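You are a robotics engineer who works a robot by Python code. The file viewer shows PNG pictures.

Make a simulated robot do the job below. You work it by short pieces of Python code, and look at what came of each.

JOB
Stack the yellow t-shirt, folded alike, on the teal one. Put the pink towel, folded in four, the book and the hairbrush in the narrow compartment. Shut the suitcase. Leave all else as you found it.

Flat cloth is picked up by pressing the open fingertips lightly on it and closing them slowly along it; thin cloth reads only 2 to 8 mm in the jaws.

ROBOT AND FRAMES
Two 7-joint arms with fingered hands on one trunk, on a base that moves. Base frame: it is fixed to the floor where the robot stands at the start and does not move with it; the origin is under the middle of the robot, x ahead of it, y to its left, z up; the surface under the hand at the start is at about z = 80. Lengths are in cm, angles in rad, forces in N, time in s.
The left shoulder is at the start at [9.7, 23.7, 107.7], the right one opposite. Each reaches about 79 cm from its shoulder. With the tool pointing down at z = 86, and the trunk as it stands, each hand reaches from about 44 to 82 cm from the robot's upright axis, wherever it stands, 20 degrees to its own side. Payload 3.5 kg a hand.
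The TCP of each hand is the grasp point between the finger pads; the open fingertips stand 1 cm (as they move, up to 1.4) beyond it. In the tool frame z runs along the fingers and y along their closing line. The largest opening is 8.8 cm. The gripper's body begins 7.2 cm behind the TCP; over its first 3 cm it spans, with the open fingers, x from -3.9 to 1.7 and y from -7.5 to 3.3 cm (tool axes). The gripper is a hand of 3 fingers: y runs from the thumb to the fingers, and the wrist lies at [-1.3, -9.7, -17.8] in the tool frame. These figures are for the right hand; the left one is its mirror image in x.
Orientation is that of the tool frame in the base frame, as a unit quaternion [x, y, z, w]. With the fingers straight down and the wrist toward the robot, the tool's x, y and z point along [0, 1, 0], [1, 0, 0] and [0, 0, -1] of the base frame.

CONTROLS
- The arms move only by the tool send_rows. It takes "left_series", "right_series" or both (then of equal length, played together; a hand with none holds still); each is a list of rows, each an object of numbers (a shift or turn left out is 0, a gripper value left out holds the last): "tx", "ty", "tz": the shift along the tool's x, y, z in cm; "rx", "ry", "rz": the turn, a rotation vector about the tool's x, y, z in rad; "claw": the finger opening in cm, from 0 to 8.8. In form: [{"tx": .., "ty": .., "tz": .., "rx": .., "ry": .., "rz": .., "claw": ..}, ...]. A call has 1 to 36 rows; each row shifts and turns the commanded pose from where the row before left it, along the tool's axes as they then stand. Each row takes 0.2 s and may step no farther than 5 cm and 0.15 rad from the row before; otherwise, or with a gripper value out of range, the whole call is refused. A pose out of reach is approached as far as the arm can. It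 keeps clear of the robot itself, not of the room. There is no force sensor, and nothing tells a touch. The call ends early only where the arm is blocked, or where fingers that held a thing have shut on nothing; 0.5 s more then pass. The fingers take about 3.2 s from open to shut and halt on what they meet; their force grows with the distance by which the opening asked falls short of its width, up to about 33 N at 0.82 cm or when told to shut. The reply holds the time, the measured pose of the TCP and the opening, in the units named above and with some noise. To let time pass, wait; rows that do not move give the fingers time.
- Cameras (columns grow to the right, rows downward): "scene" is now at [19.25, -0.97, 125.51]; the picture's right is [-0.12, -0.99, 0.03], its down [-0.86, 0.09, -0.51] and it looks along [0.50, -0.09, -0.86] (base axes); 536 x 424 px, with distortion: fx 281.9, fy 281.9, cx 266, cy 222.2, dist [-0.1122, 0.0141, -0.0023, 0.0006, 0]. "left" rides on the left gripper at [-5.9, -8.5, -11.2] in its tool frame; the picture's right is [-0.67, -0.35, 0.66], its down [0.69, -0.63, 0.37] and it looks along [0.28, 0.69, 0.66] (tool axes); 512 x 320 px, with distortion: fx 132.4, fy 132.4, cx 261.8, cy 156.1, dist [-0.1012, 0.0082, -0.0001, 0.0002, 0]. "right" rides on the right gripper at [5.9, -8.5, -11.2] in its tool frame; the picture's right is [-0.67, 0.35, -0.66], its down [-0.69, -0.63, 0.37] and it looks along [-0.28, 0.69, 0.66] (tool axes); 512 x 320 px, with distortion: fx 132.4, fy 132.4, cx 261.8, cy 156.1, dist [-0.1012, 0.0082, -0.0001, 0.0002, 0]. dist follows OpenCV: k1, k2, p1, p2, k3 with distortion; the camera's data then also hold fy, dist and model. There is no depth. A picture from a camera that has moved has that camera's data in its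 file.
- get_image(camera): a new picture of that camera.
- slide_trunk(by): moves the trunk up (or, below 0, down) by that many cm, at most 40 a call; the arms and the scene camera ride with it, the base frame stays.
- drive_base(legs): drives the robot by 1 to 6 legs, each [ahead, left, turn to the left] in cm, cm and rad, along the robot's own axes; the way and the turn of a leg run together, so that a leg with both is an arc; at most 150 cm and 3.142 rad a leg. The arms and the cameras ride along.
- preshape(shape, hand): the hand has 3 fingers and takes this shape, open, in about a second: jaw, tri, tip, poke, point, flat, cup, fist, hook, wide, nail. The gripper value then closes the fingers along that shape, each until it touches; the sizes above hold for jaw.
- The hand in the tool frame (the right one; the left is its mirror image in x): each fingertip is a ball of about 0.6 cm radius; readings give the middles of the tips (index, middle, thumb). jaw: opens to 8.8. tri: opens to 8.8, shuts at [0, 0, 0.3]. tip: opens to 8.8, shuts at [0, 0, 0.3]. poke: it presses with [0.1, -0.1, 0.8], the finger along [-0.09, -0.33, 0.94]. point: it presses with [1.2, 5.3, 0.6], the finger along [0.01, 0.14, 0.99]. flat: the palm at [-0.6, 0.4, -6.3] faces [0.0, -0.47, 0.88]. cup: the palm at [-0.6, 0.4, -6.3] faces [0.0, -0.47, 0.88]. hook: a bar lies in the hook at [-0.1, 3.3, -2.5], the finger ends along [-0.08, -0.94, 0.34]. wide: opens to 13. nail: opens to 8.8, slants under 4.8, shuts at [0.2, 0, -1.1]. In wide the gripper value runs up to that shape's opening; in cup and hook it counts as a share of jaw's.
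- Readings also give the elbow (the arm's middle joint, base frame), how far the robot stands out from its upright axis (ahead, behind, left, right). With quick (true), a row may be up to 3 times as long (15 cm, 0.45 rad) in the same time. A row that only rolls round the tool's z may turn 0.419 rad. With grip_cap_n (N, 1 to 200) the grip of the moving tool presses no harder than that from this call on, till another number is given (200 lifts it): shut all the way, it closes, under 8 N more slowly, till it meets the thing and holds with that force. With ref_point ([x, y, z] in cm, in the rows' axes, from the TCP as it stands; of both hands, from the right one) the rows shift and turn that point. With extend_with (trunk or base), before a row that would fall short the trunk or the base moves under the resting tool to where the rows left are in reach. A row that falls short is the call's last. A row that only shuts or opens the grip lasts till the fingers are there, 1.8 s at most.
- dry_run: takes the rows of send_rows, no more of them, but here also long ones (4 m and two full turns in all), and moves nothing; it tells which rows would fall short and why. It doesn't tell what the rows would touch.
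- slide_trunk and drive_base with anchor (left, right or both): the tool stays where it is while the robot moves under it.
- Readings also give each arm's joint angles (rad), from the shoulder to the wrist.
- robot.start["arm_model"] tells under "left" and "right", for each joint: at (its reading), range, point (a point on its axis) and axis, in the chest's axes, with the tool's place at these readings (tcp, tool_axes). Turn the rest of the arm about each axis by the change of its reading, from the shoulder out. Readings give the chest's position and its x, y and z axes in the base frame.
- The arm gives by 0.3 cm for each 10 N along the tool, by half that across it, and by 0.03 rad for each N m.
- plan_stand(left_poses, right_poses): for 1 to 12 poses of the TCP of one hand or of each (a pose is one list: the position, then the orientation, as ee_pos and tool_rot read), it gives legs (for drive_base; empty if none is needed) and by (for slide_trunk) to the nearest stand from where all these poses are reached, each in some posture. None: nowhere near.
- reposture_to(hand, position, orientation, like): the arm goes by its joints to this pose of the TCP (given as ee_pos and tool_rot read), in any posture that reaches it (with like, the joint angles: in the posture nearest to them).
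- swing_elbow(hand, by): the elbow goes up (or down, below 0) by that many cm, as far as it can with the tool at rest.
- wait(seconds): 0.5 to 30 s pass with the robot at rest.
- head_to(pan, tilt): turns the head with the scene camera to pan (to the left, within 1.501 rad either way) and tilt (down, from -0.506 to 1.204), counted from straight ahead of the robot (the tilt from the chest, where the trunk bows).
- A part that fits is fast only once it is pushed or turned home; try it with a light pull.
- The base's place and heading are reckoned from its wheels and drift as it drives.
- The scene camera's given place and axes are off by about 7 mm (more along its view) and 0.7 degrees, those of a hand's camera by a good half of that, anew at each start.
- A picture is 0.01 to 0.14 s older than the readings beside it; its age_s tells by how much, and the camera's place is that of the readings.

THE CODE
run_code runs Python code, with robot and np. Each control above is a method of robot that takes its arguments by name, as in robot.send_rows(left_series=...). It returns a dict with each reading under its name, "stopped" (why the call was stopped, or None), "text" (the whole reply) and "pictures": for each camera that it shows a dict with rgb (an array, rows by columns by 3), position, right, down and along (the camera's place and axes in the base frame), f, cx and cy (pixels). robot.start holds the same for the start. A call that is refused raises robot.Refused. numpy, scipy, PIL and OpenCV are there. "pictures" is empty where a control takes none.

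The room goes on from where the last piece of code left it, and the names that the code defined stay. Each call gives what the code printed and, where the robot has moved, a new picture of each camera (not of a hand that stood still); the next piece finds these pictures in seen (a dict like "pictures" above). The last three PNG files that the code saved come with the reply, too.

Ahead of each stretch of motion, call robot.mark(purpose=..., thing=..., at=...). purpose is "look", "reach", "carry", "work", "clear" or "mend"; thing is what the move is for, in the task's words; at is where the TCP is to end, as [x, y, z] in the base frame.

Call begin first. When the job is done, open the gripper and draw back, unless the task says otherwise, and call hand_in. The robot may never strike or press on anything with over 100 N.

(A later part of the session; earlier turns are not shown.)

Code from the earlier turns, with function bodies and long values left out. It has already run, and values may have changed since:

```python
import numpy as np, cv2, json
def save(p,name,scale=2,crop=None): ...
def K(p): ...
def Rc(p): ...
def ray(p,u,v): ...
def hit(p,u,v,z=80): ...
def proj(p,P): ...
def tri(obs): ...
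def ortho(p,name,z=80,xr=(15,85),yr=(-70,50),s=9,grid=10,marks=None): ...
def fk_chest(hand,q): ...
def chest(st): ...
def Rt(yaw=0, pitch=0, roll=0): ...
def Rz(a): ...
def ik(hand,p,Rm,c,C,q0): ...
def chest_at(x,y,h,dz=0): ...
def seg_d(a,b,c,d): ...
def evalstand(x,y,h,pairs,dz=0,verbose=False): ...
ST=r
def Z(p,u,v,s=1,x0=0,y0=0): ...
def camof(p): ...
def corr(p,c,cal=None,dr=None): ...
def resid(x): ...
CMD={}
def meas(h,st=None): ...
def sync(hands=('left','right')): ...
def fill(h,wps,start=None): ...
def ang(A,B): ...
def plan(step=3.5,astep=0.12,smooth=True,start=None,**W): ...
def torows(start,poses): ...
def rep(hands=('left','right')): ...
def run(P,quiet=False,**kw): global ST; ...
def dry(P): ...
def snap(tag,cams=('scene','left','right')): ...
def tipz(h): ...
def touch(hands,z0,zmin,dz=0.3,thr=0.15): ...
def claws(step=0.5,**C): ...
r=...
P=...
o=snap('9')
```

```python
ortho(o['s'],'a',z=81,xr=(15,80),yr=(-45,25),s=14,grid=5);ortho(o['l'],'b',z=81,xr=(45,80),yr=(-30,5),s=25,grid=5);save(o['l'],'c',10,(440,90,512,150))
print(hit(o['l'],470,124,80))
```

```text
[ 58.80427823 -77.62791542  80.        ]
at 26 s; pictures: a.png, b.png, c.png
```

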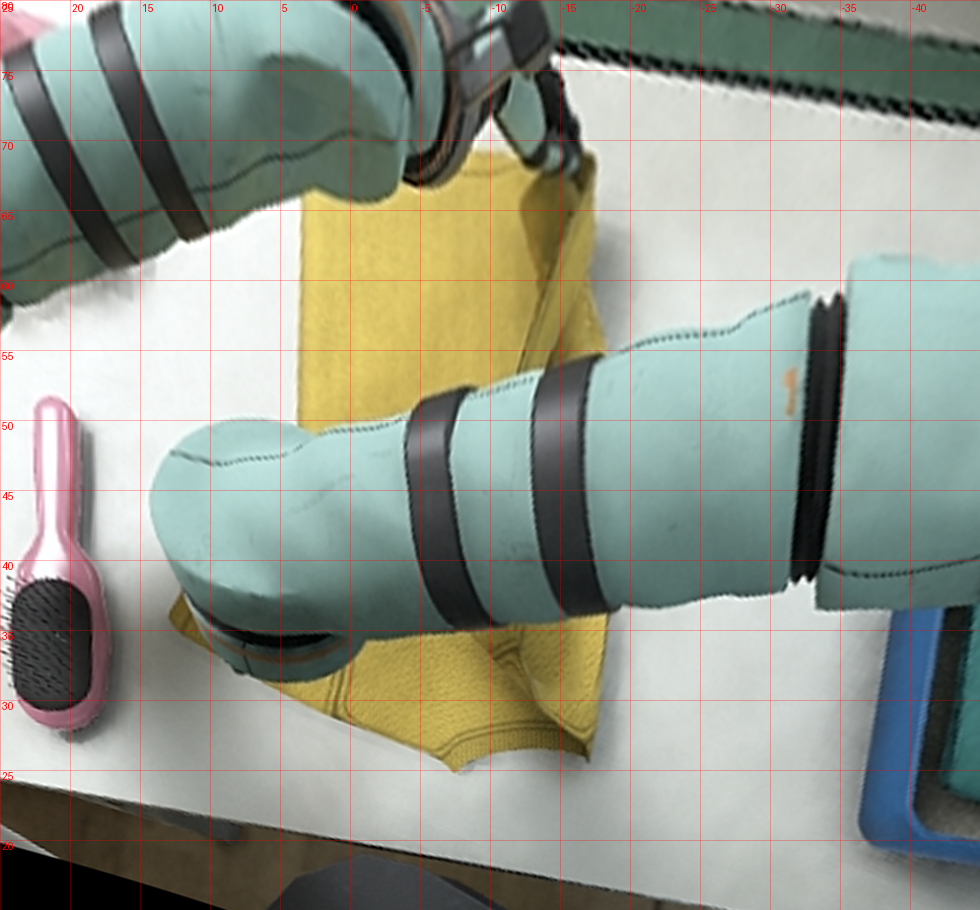

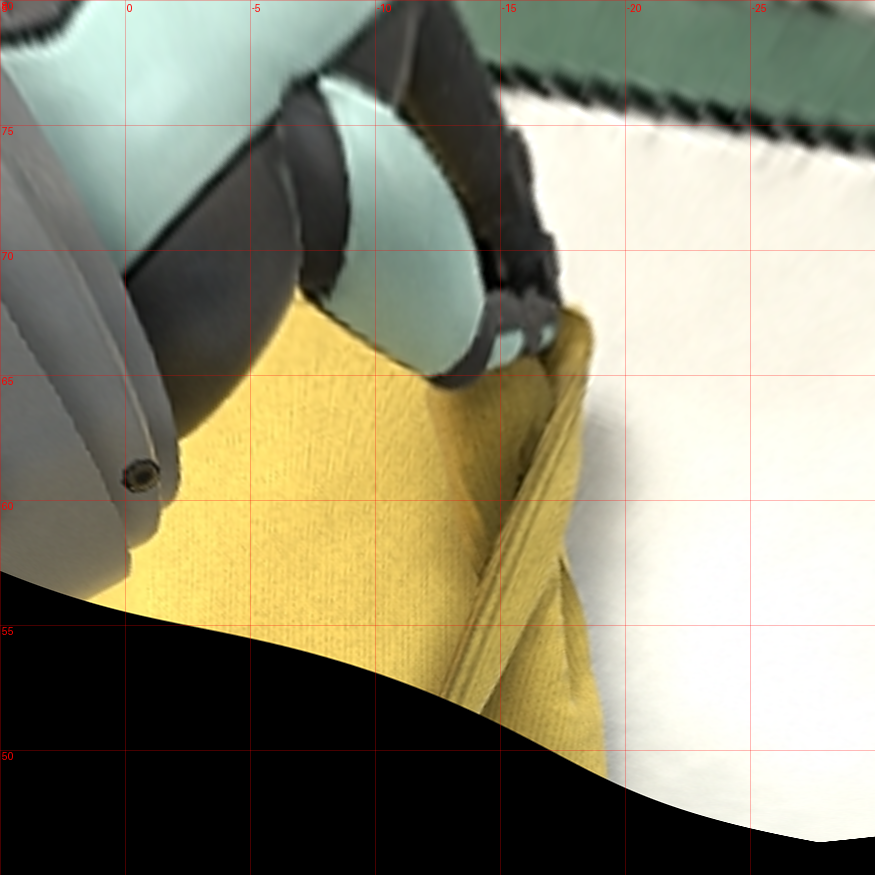

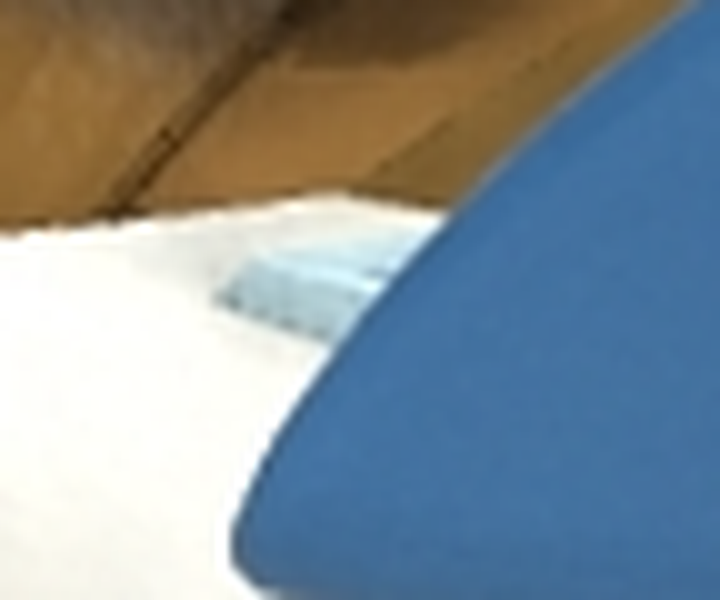

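```python
robot.mark(purpose="mend",thing="yellow t-shirt",at=[37.5,-13,85])
P=plan(step=1.8,left=[([64.3,-19.5,85.8],Rt(0,0,-42)),([64.5,-24,84.6],Rt(0,0,-45)),([64.5,-21,85.2],Rt(0,0,-50)),([64.5,-18.3,84.2],Rt(0,0,-55))],
       right=[([37.8,-16,89],Rt(0,0,-28)),([37.3,-24,88.5],Rt(0,0,-28)),([37.3,-18,88.8],Rt(0,0,-32)),([37.3,-13,85.5],Rt(0,0,-35))])
r=dry(P)
c,C=chest(ST);q,e,pts=ik('left',*P['left'][-1][:2],c,C,np.array(ST['left_joint angles']));print(np.round(q,2),e,np.round(pts,1))
```

```text
17 rows: every row is in reach
left fingertips at the last pose, as now bent (base frame): [[65.6, -19.1, 84.6], [64.0, -17.7, 83.8], [65.0, -18.4, 84.9]]
right fingertips at the last pose, as now bent (base frame): [[38.1, -12.8, 85.1], [38.0, -13.8, 85.8], [36.7, -12.8, 85.5]]
[ 0.8   0.92 -0.59  1.66  0.71 -0.76  1.99] 0.0008834773220071507 [[ 12.2   9.3 107. ]
 [ 16.8  14.1 107.3]
 [ 24.   17.5 102.8]
 [ 41.8  22.6  92.5]
 [ 47.6  15.   91.8]
 [ 54.8  -3.   93.4]
 [ 58.1  -6.6  90.8]]
at 27 s; pictures: scene
```

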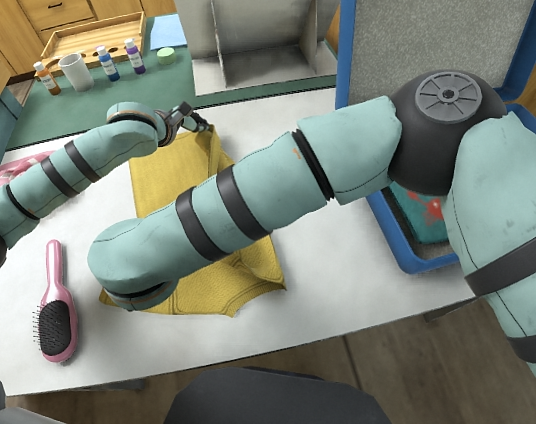

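```python
ST=robot.swing_elbow(hand='left',by=8);rep(['left'])
r=dry(P)
if 'every row' in r['text']:
    run(P)
    o=snap('10');save(o['s'],'a',3,(60,60,400,340));save(o['l'],'b',2);save(o['r'],'c',2)
```

```text
left [ 63.92 -15.12  83.73] dev [-0.08  0.08  0.13] ang 0.006 open 0.0 elbow [45.3, 23.8, 103.8]
17 rows: every row is in reach
left fingertips at the last pose, as now bent (base frame): [[65.6, -19.1, 84.6], [64.0, -17.7, 83.8], [65.0, -18.4, 84.9]]
right fingertips at the last pose, as now bent (base frame): [[38.1, -12.8, 85.1], [38.0, -13.8, 85.8], [36.7, -12.8, 85.5]]
left [ 64.39 -18.33  84.36] dev [-0.11 -0.03  0.16] ang 0.002 open 0.0 elbow [44.6, 23.4, 99.7]
right [ 37.17 -13.03  85.59] dev [-0.13 -0.03  0.09] ang 0.004 open 0.56 elbow [22.8, -28.4, 115.5]
at 36 s; pictures: scene, right, left, a.png, b.png, c.png
```

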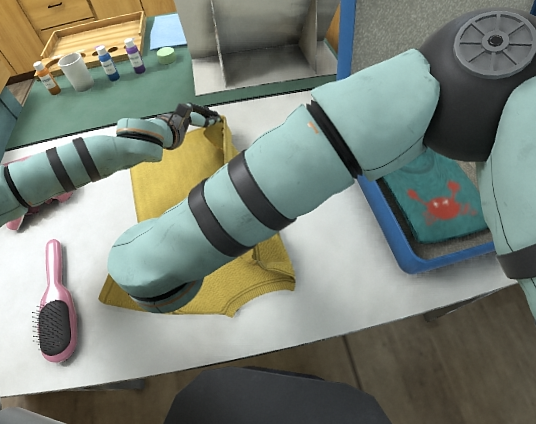

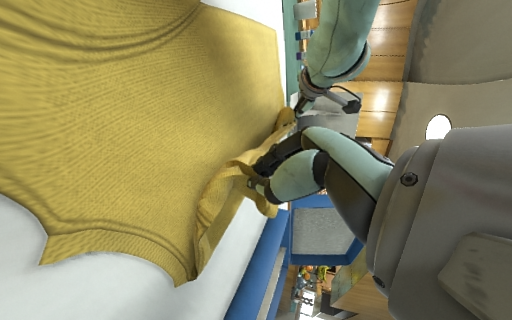

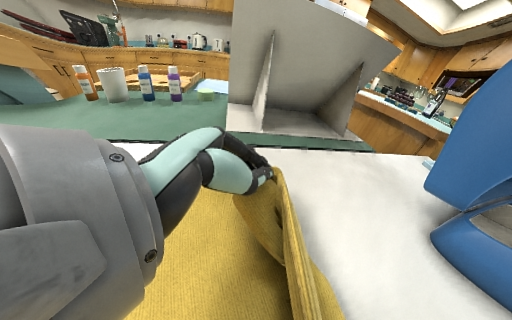

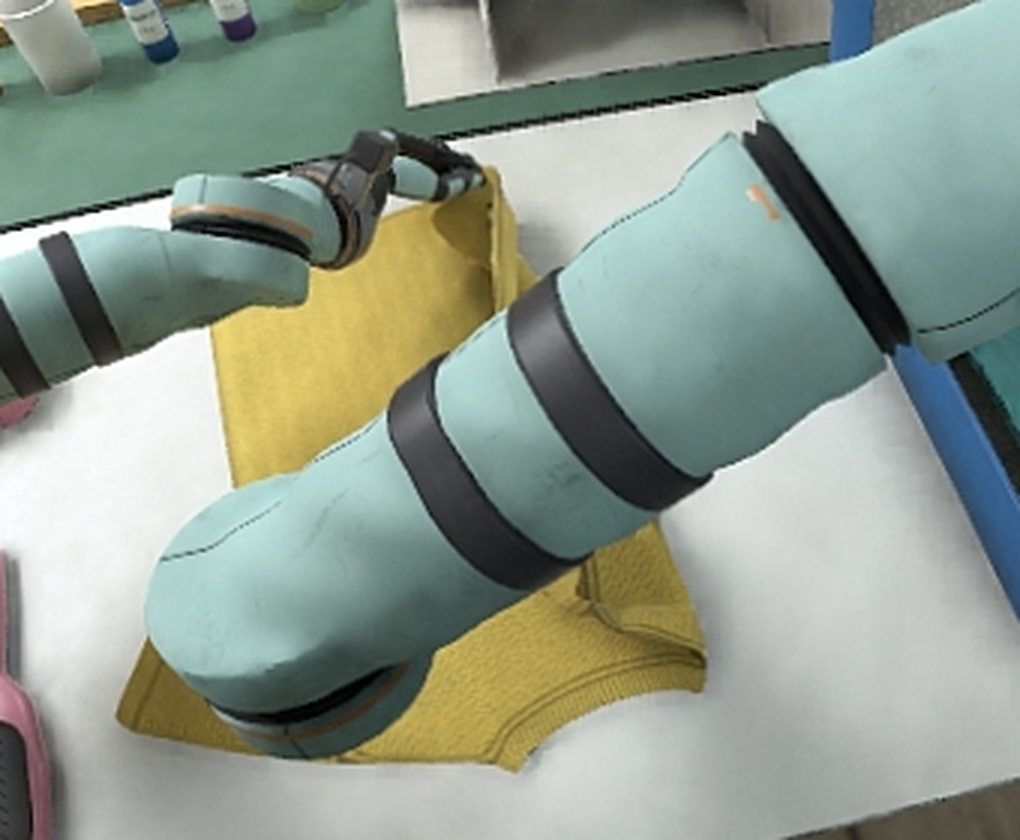

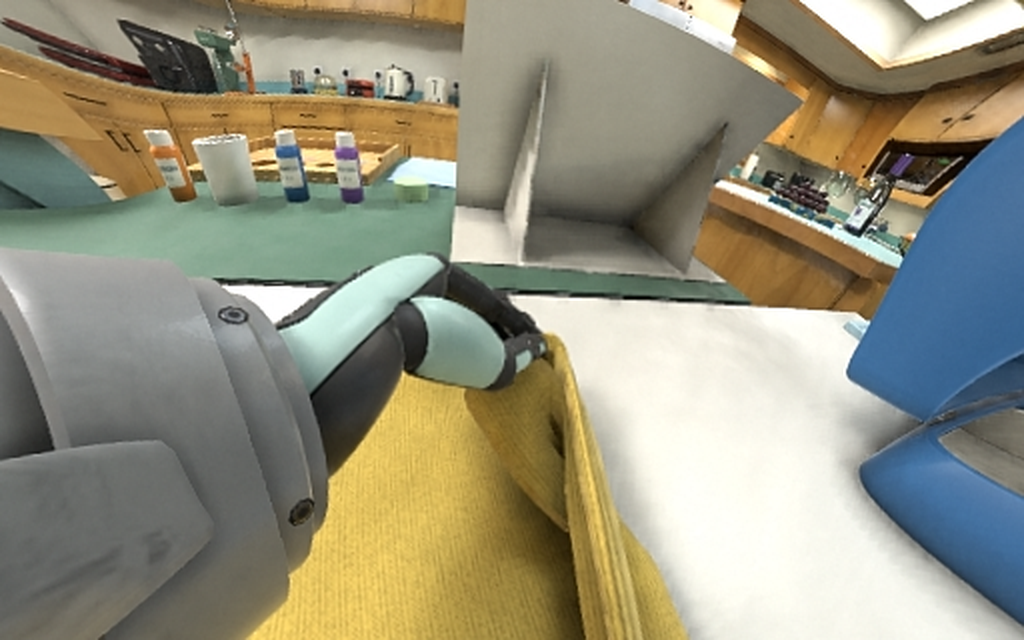

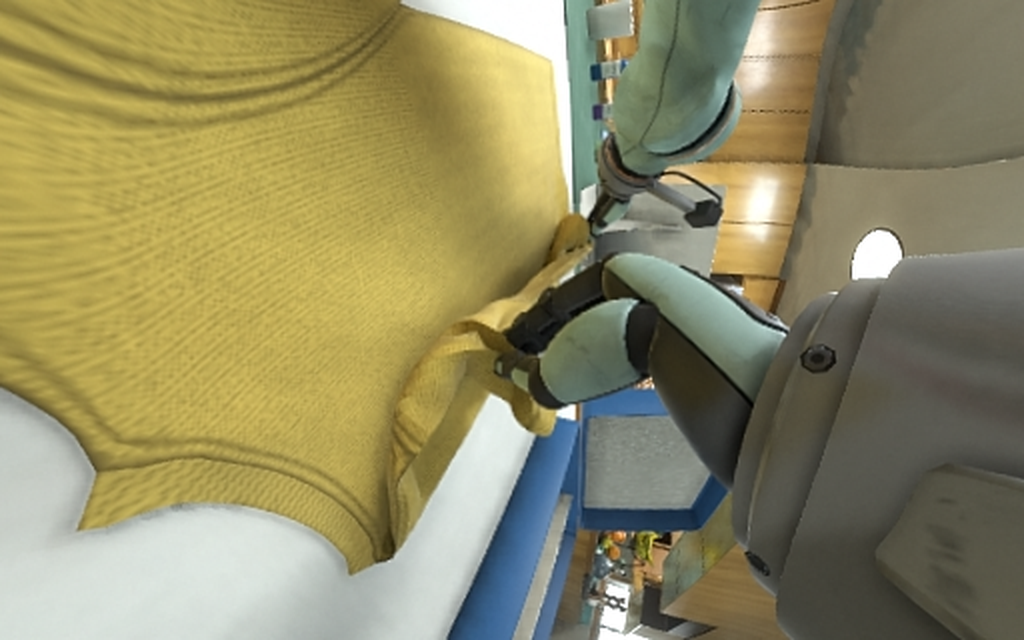

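```python
robot.mark(purpose="clear",thing="yellow t-shirt",at=[33,-14,97])
run(claws(step=0.8,left=3.5,right=3.5),quiet=True)
o=snap('11',('left','right'));save(o['l'],'b',2);save(o['r'],'c',2)
```

```text
at 38 s; pictures: scene, right, left, b.png, c.png
```

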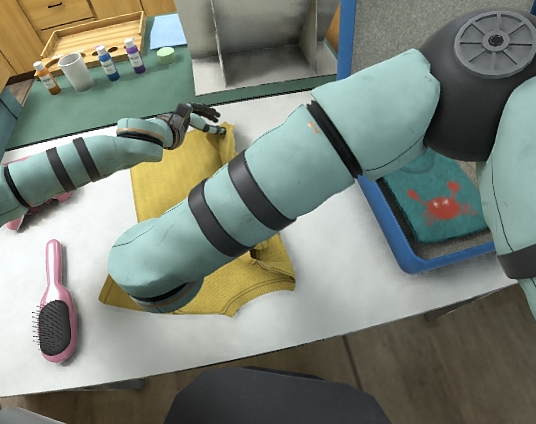

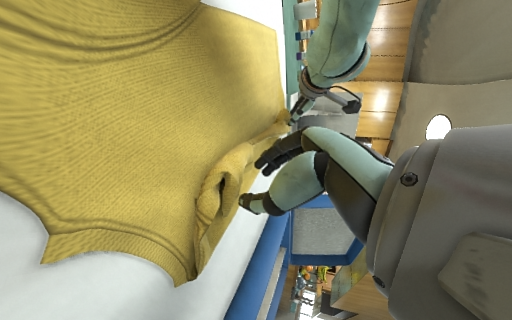

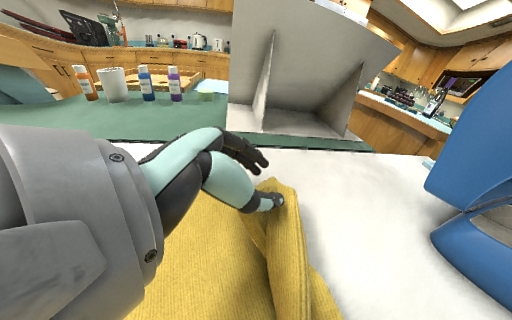

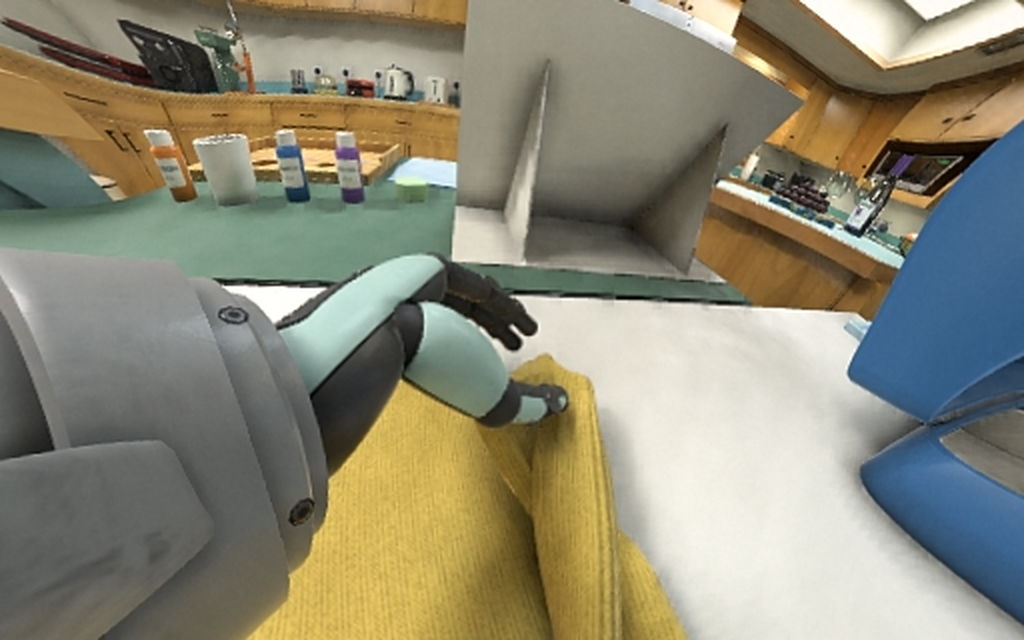

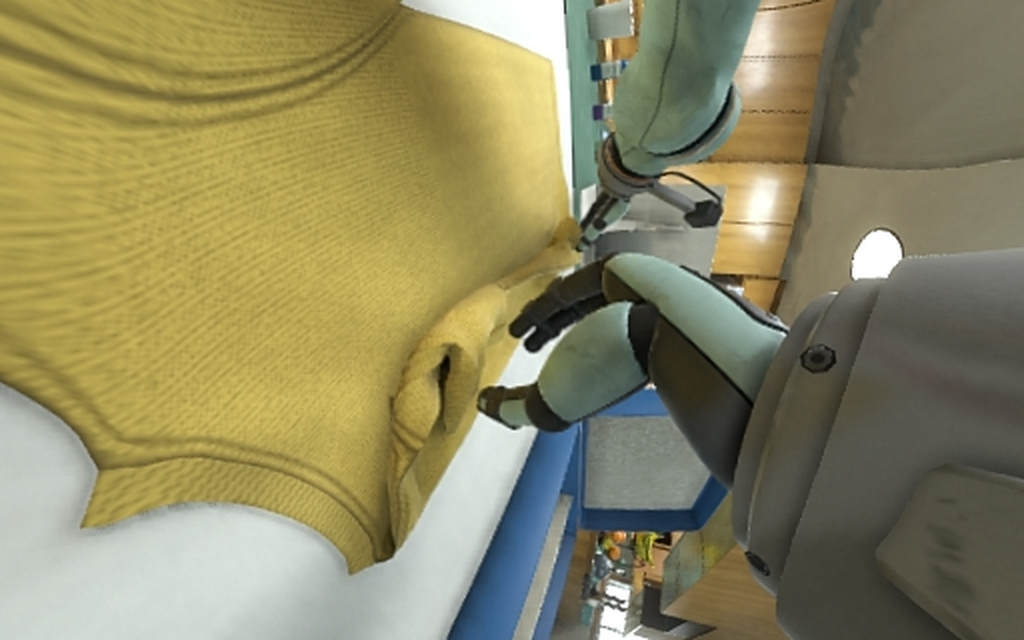

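```python
P=plan(left=[([64,-16,88],Rt(0,0,-45)),([60,0,98],Rt(-20,0,-10))],right=[([37,-14,90],Rt(0,0,-25)),([33,-30,97],Rt(-10,0,0))])
run(P)
o=snap('12');save(o['s'],'a',3,(60,60,400,340));ortho(o['s'],'b',z=81,xr=(15,80),yr=(-45,25),s=14,grid=5);save(o['r'],'c',2)
```

```text
left [ 5.987e+01 -6.000e-02  9.823e+01] dev [-0.13 -0.06  0.23] ang 0.007 open 3.38 elbow [38.7, 33.0, 116.5]
right [ 32.86 -29.98  97.16] dev [-0.14  0.02  0.16] ang 0.003 open 3.37 elbow [5.9, -52.4, 119.1]
at 41 s; pictures: scene, right, left, a.png, b.png, c.png
```

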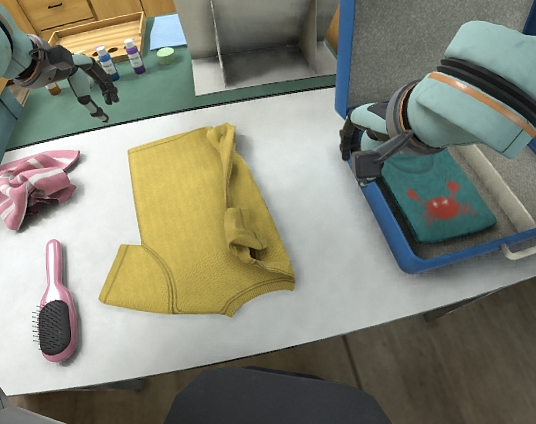

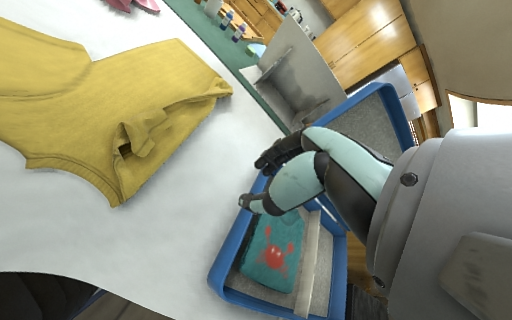

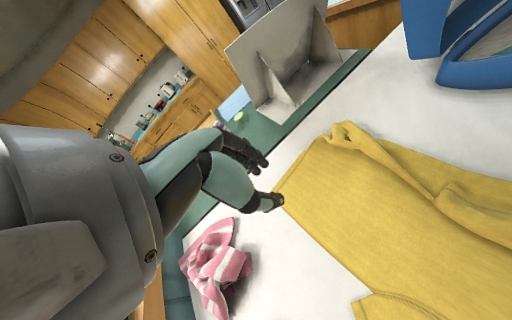

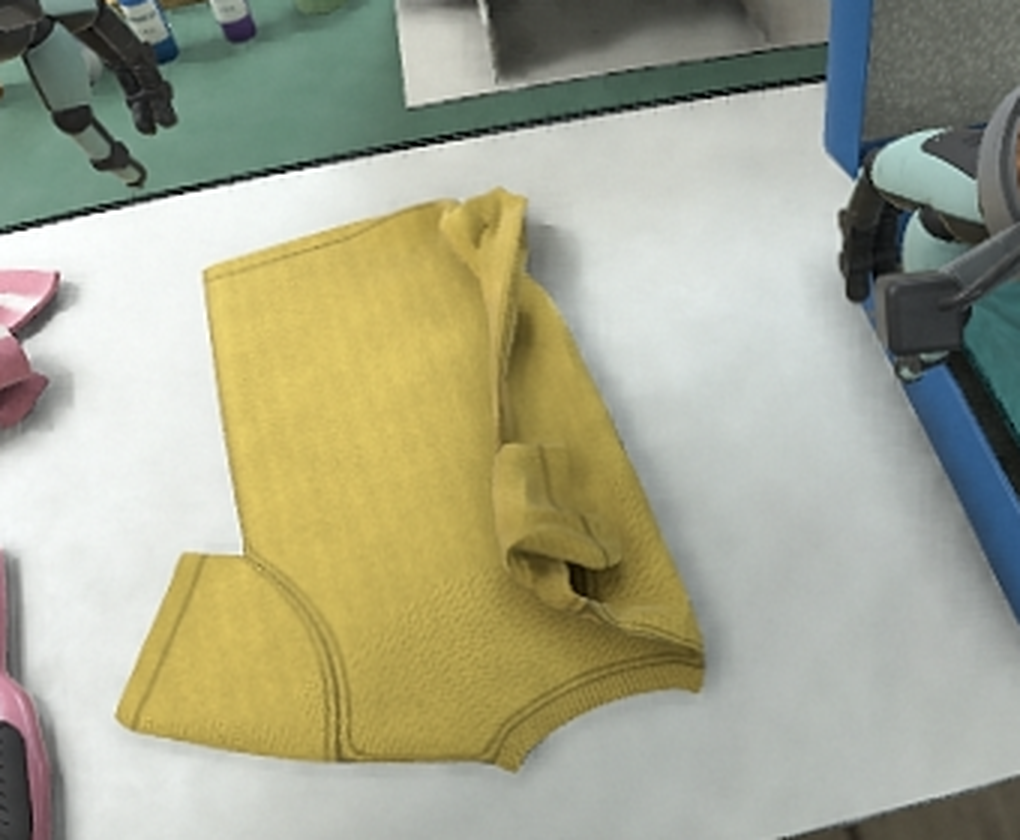

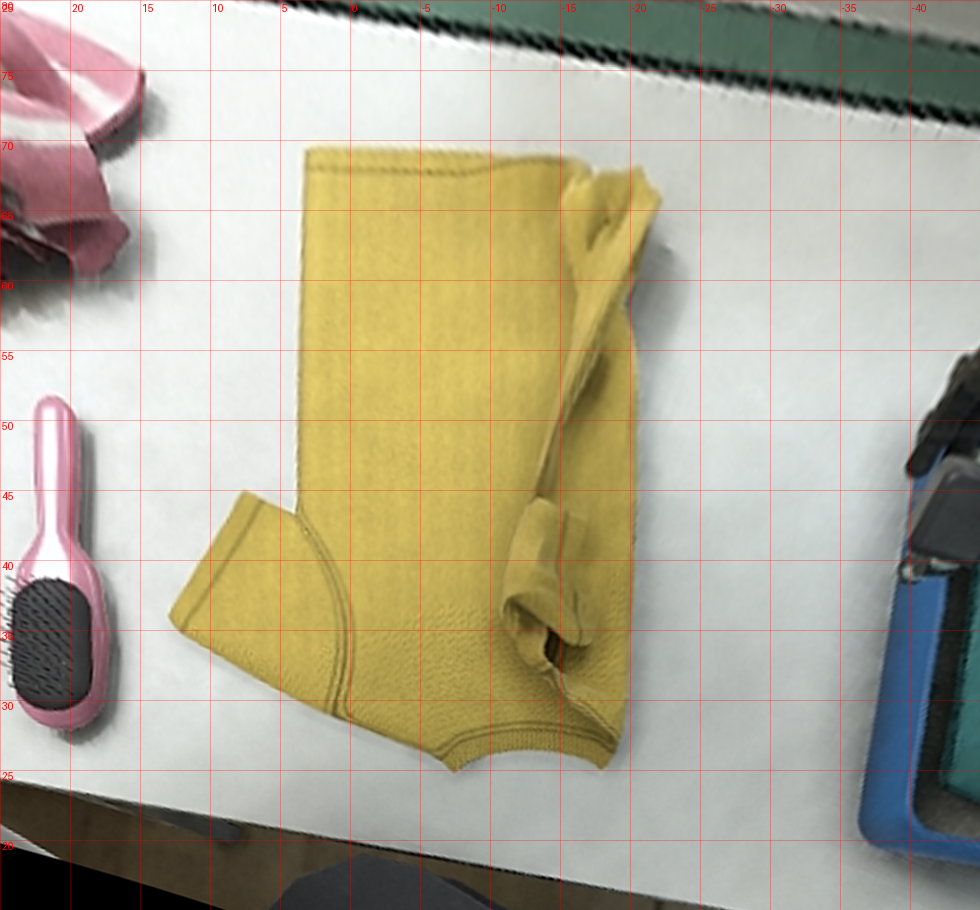

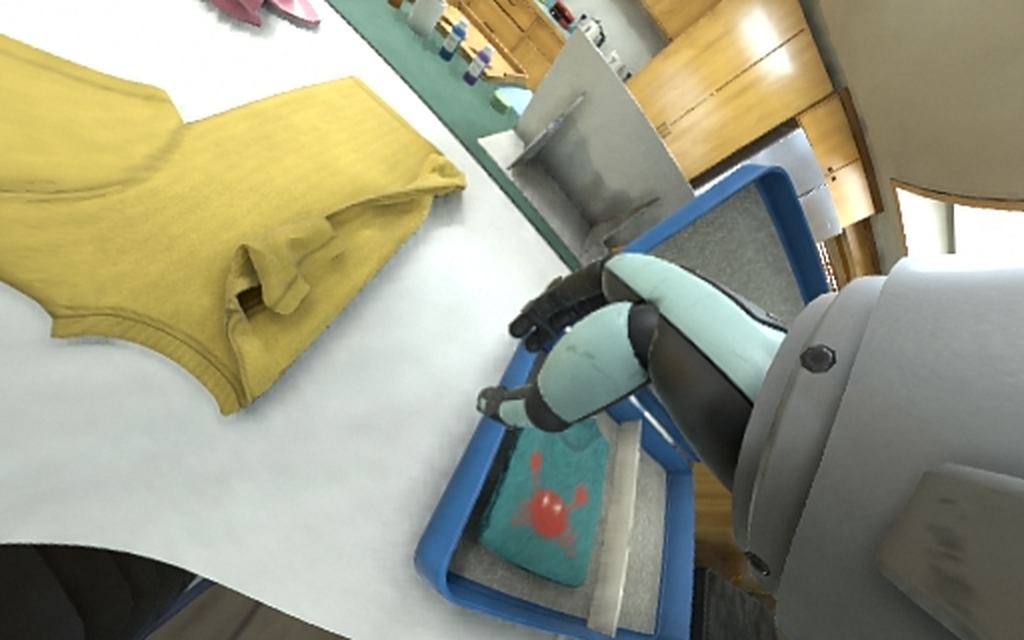

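```python
save(o['s'],'a',6,(180,110,320,310));save(o['l'],'b',6,(300,100,512,260));save(o['r'],'c',7,(90,60,250,220))
```

```text
at 41 s; pictures: a.png, b.png, c.png
```

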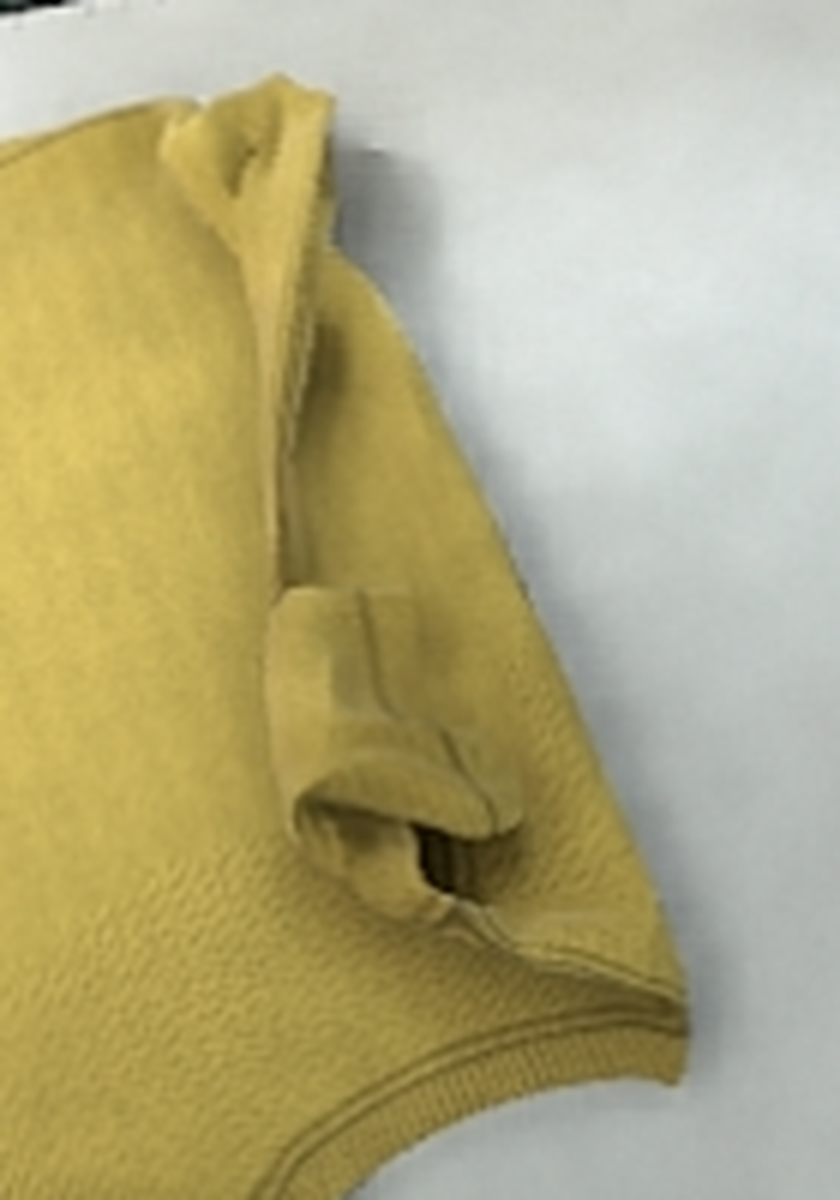

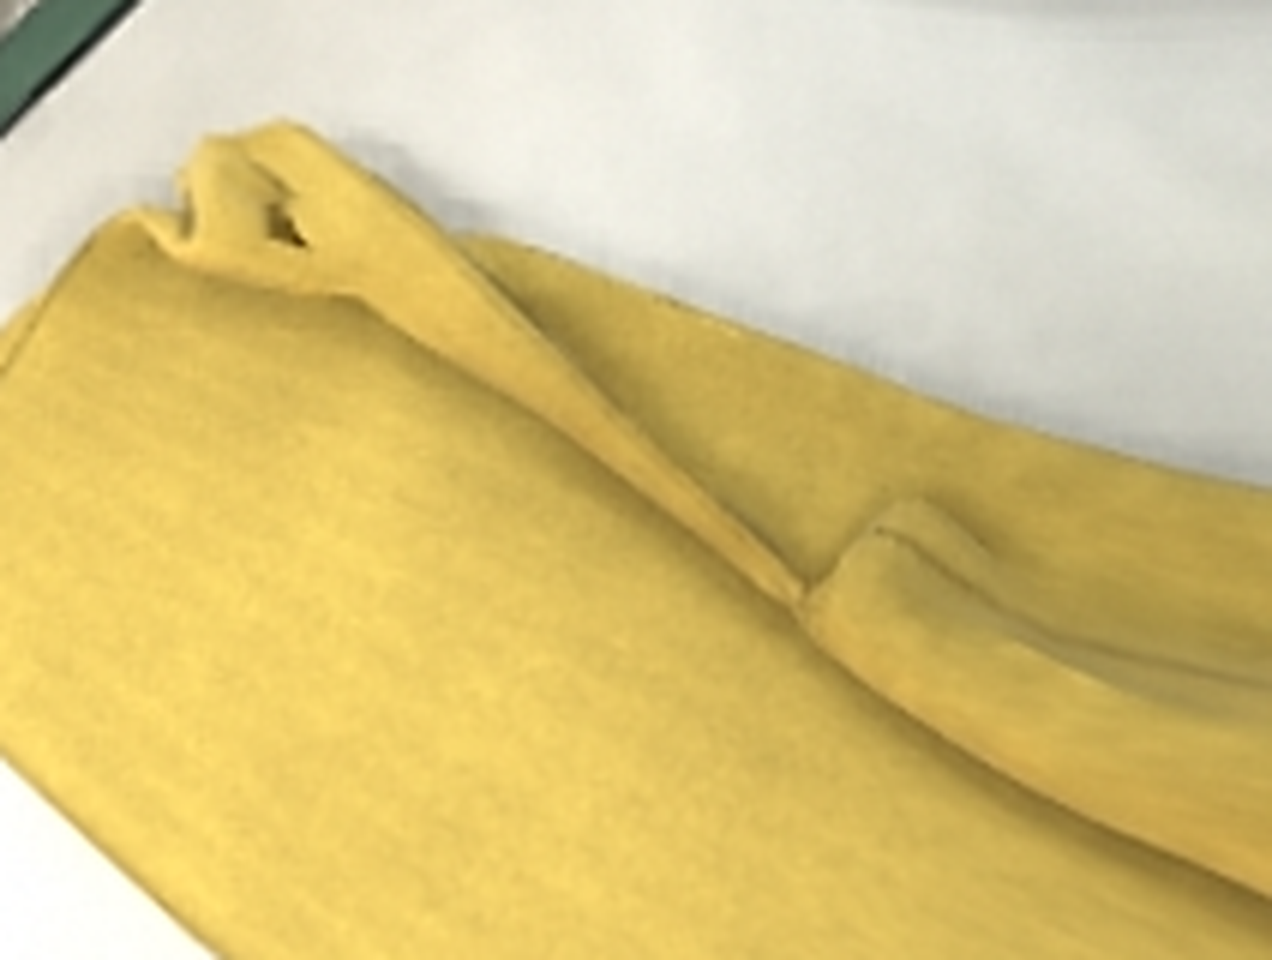

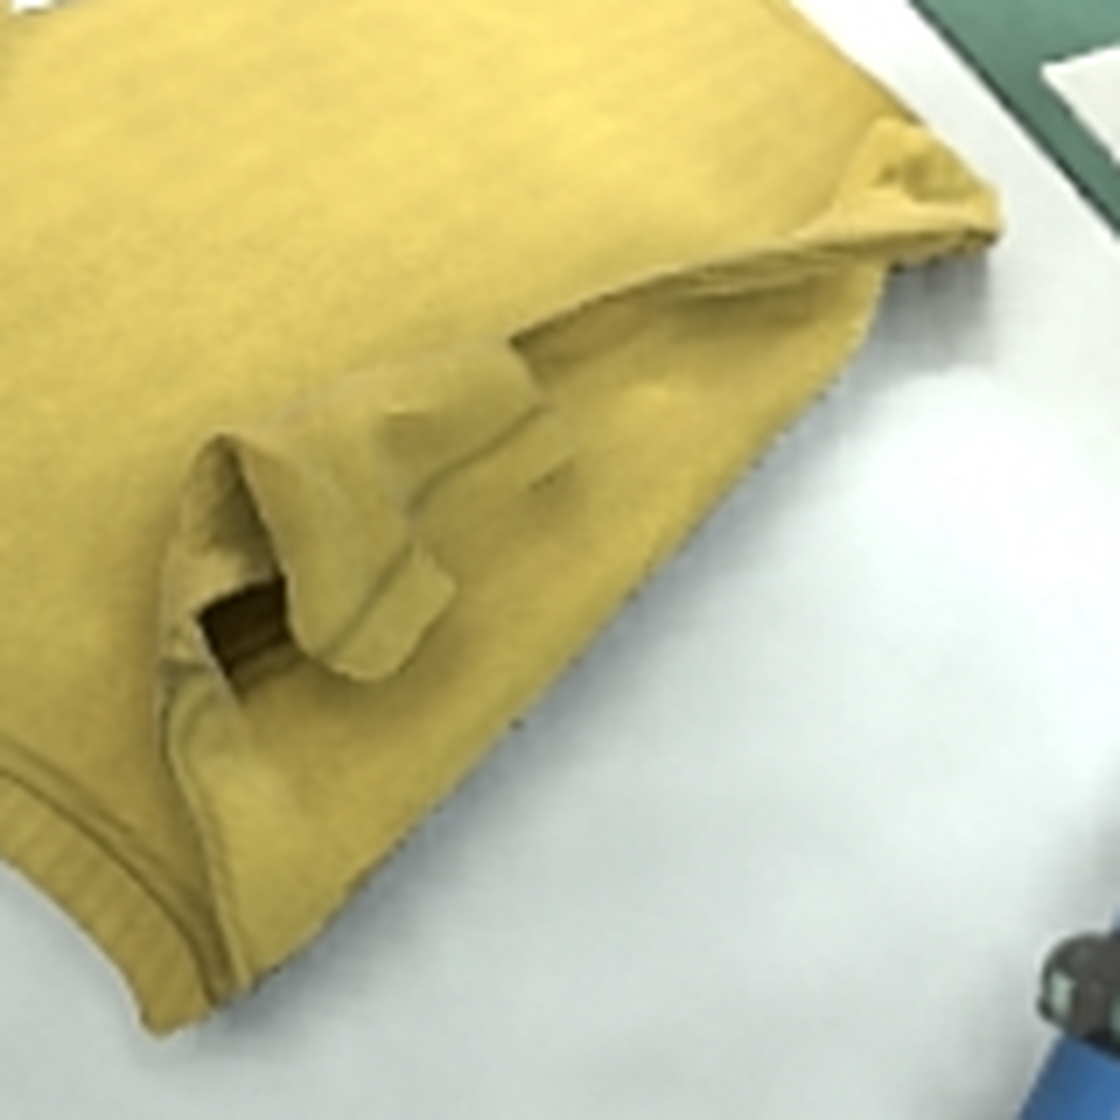

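```python
S=lambda u,v:Z(o['s'],u,v,6,180,110);L=lambda u,v:Z(o['l'],u,v,6,300,100);Rr=lambda u,v:Z(o['r'],u,v,7,90,60)
for n,ob in dict(hem1=[S(333,97),L(290,122),Rr(998,235)],hem2=[S(280,73),L(207,138),Rr(995,190)],hem3=[S(163,150),L(175,258),Rr(880,122)],
 slv=[S(490,835),Rr(370,680)],slv2=[S(470,730),Rr(455,585)],cuff=[S(413,590),L(915,497),Rr(578,440)],cuffseam=[S(362,592),L(877,528),Rr(545,405)],pit=[S(280,592),L(805,605),Rr(512,343)],zf=[S(297,805),Rr(225,437)],foldend=[S(335,250),L(465,235),Rr(885,265)],sh=[S(450,900),Rr(200,620)]).items():
    X,e=tri(ob);print(n,np.round(X,1),e)
```

```text
hem1 [ 62.1 -21.4  84. ] [0.7, 0.7, 0.9]
hem2 [ 64.7 -20.   83.8] [0.3, 0.5, 0.5]
hem3 [ 63.2 -14.8  83.3] [0.6, 0.5, 0.6]
slv [ 34.3 -16.3  79.9] [0.8, 0.8]
slv2 [ 36.8 -16.7  82.1] [0.5, 0.5]
cuff [ 41.9 -16.6  82.7] [1.3, 0.8, 1.1]
cuffseam [ 42.4 -15.3  82.7] [0.5, 1.1, 1.0]
pit [ 43.4 -13.   82.5] [0.5, 2.1, 1.3]
zf [ 35.8 -11.1  83.6] [0.3, 0.3]
foldend [ 55.1 -19.   83.9] [0.2, 0.5, 0.6]
sh [ 31.8 -14.   83.6] [2.2, 2.5]
at 41 s; pictures: none, as the robot has not moved
```

```python
robot.mark(purpose="mend",thing="yellow t-shirt",at=[36,-16.5,83])
P=plan(left=[([62.5,-17,93],Rt(-50),4.2),([63.3,-20.6,87.5],Rt(-60),4.2)],right=[([35.5,-19,91],Rt(55),3.6),([36,-16.5,86.5],Rt(75),3.6)])
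r=dry(P)
if 'every row' in r['text']:
    run(P)
    o=snap('13');save(o['s'],'a',3,(60,60,400,340));save(o['l'],'b',5,(190,100,390,280));save(o['r'],'c',5,(130,100,330,280))
```

```text
13 rows: right hand would fall short: row 9, 10, 11, 12, 13 (row 9: joint 7 at its end (1 is at the shoulder); short by 0.7 cm and 0.07 rad; another posture of the arm reaches the last pose; with extend_with the robot looks for a place from which the rows are in reach)
left fingertips at the last pose, as now bent (base frame): [[63.9, -22.9, 87.4], [65.3, -22.2, 87.3], [62.0, -18.5, 87.4]]
right fingertips at the last pose, as now bent (base frame): [[36.0, -14.2, 86.3], [37.3, -14.5, 86.3], [35.2, -18.8, 86.4]]
at 41 s; pictures: scene
```

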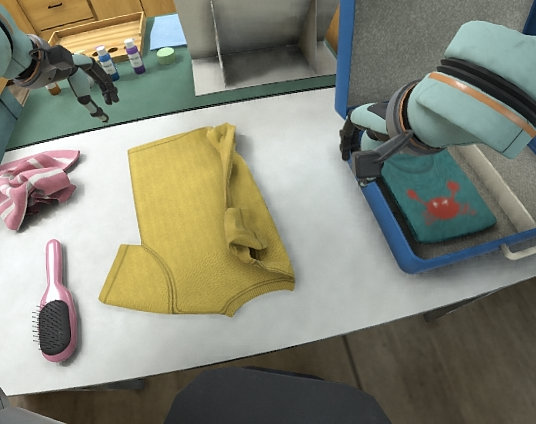

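```python
def dq(P):
    n=len(next(iter(P.values())));idx=list(range(n)) if n<=36 else list(np.round(np.linspace(0,n-1,36)).astype(int))
    r=robot.dry_run(**{h+'_series':torows(CMD[h],[P[h][i] for i in idx]) for h in P});return r['text'].split('\nleft fingertips')[0].split('\nright fingertips')[0][:260]
for yw in (60,52,45,-60,-80):
    P=plan(right=[([35.5,-19,91],Rt(yw*.7),3.6),([36,-16.5,86.5],Rt(yw),3.6),([36,-16.5,82.5],),([36,-11,88],),([36,-4,82.5],Rt(yw))])
    print(yw,dq(P))
print(ST['right_joint angles'],ST['left_joint angles'])
```

```text
60 right hand would fall short: row 17 (row 17: the arm would meet the robot's body; short by 3.3 cm and 0.0 rad; another posture of the arm reaches the last pose; with extend_with the robot looks for a place from which the rows are in reach)
52 every row is in reach
45 every row is in reach
-60 right hand would fall short: row 13, 14 (row 13: the arm would meet the robot's body; short by 2.1 cm and 0.0 rad; no clear posture reaches the last pose from here; it does with the base 0.0 cm ahead and 10.0 to the left; it does with the tool turned by [0.227
-80 right hand would fall short: row 15, 16, 17 (row 15: the arm would meet the robot's body; short by 2.6 cm and 0.0 rad; no clear posture reaches the last pose from here; it does with the base 0.0 cm ahead and 10.0 to the left; it does with the tool turned by [0
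[1.99, 1.084, -1.426, 2.267, -2.342, 1.449, -2.176] [1.574, 1.756, -1.227, 2.03, 1.723, -1.164, 1.36]
at 41 s; pictures: scene
```

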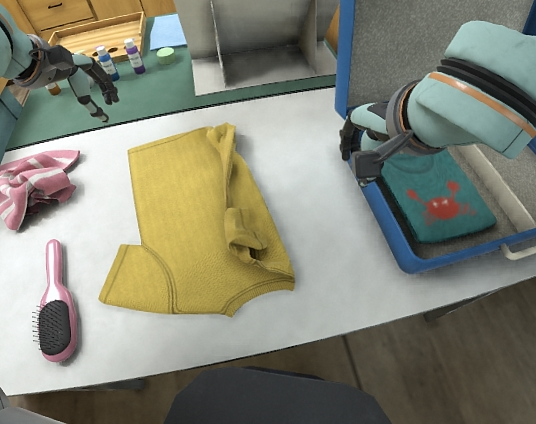

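```python
P=plan(left=[([62.5,-17,93],Rt(-50),4.2),([63.3,-20.6,87.5],Rt(-60),4.2)],right=[([35.5,-19,91],Rt(38),3.6),([35.5,-16.5,86.5],Rt(52),3.6)])
run(P)
o=snap('13');save(o['s'],'a',3,(60,60,400,340));save(o['l'],'b',5,(190,100,390,280));save(o['r'],'c',5,(130,100,330,280))
```

```text
left [ 63.28 -20.65  87.67] dev [-0.02 -0.05  0.17] ang 0.004 open 4.09 elbow [47.4, 14.7, 107.7]
right [ 35.38 -16.53  86.62] dev [-0.12 -0.03  0.12] ang 0.006 open 3.37 elbow [15.0, -46.9, 115.2]
at 44 s; pictures: scene, right, left, a.png, b.png, c.png
```

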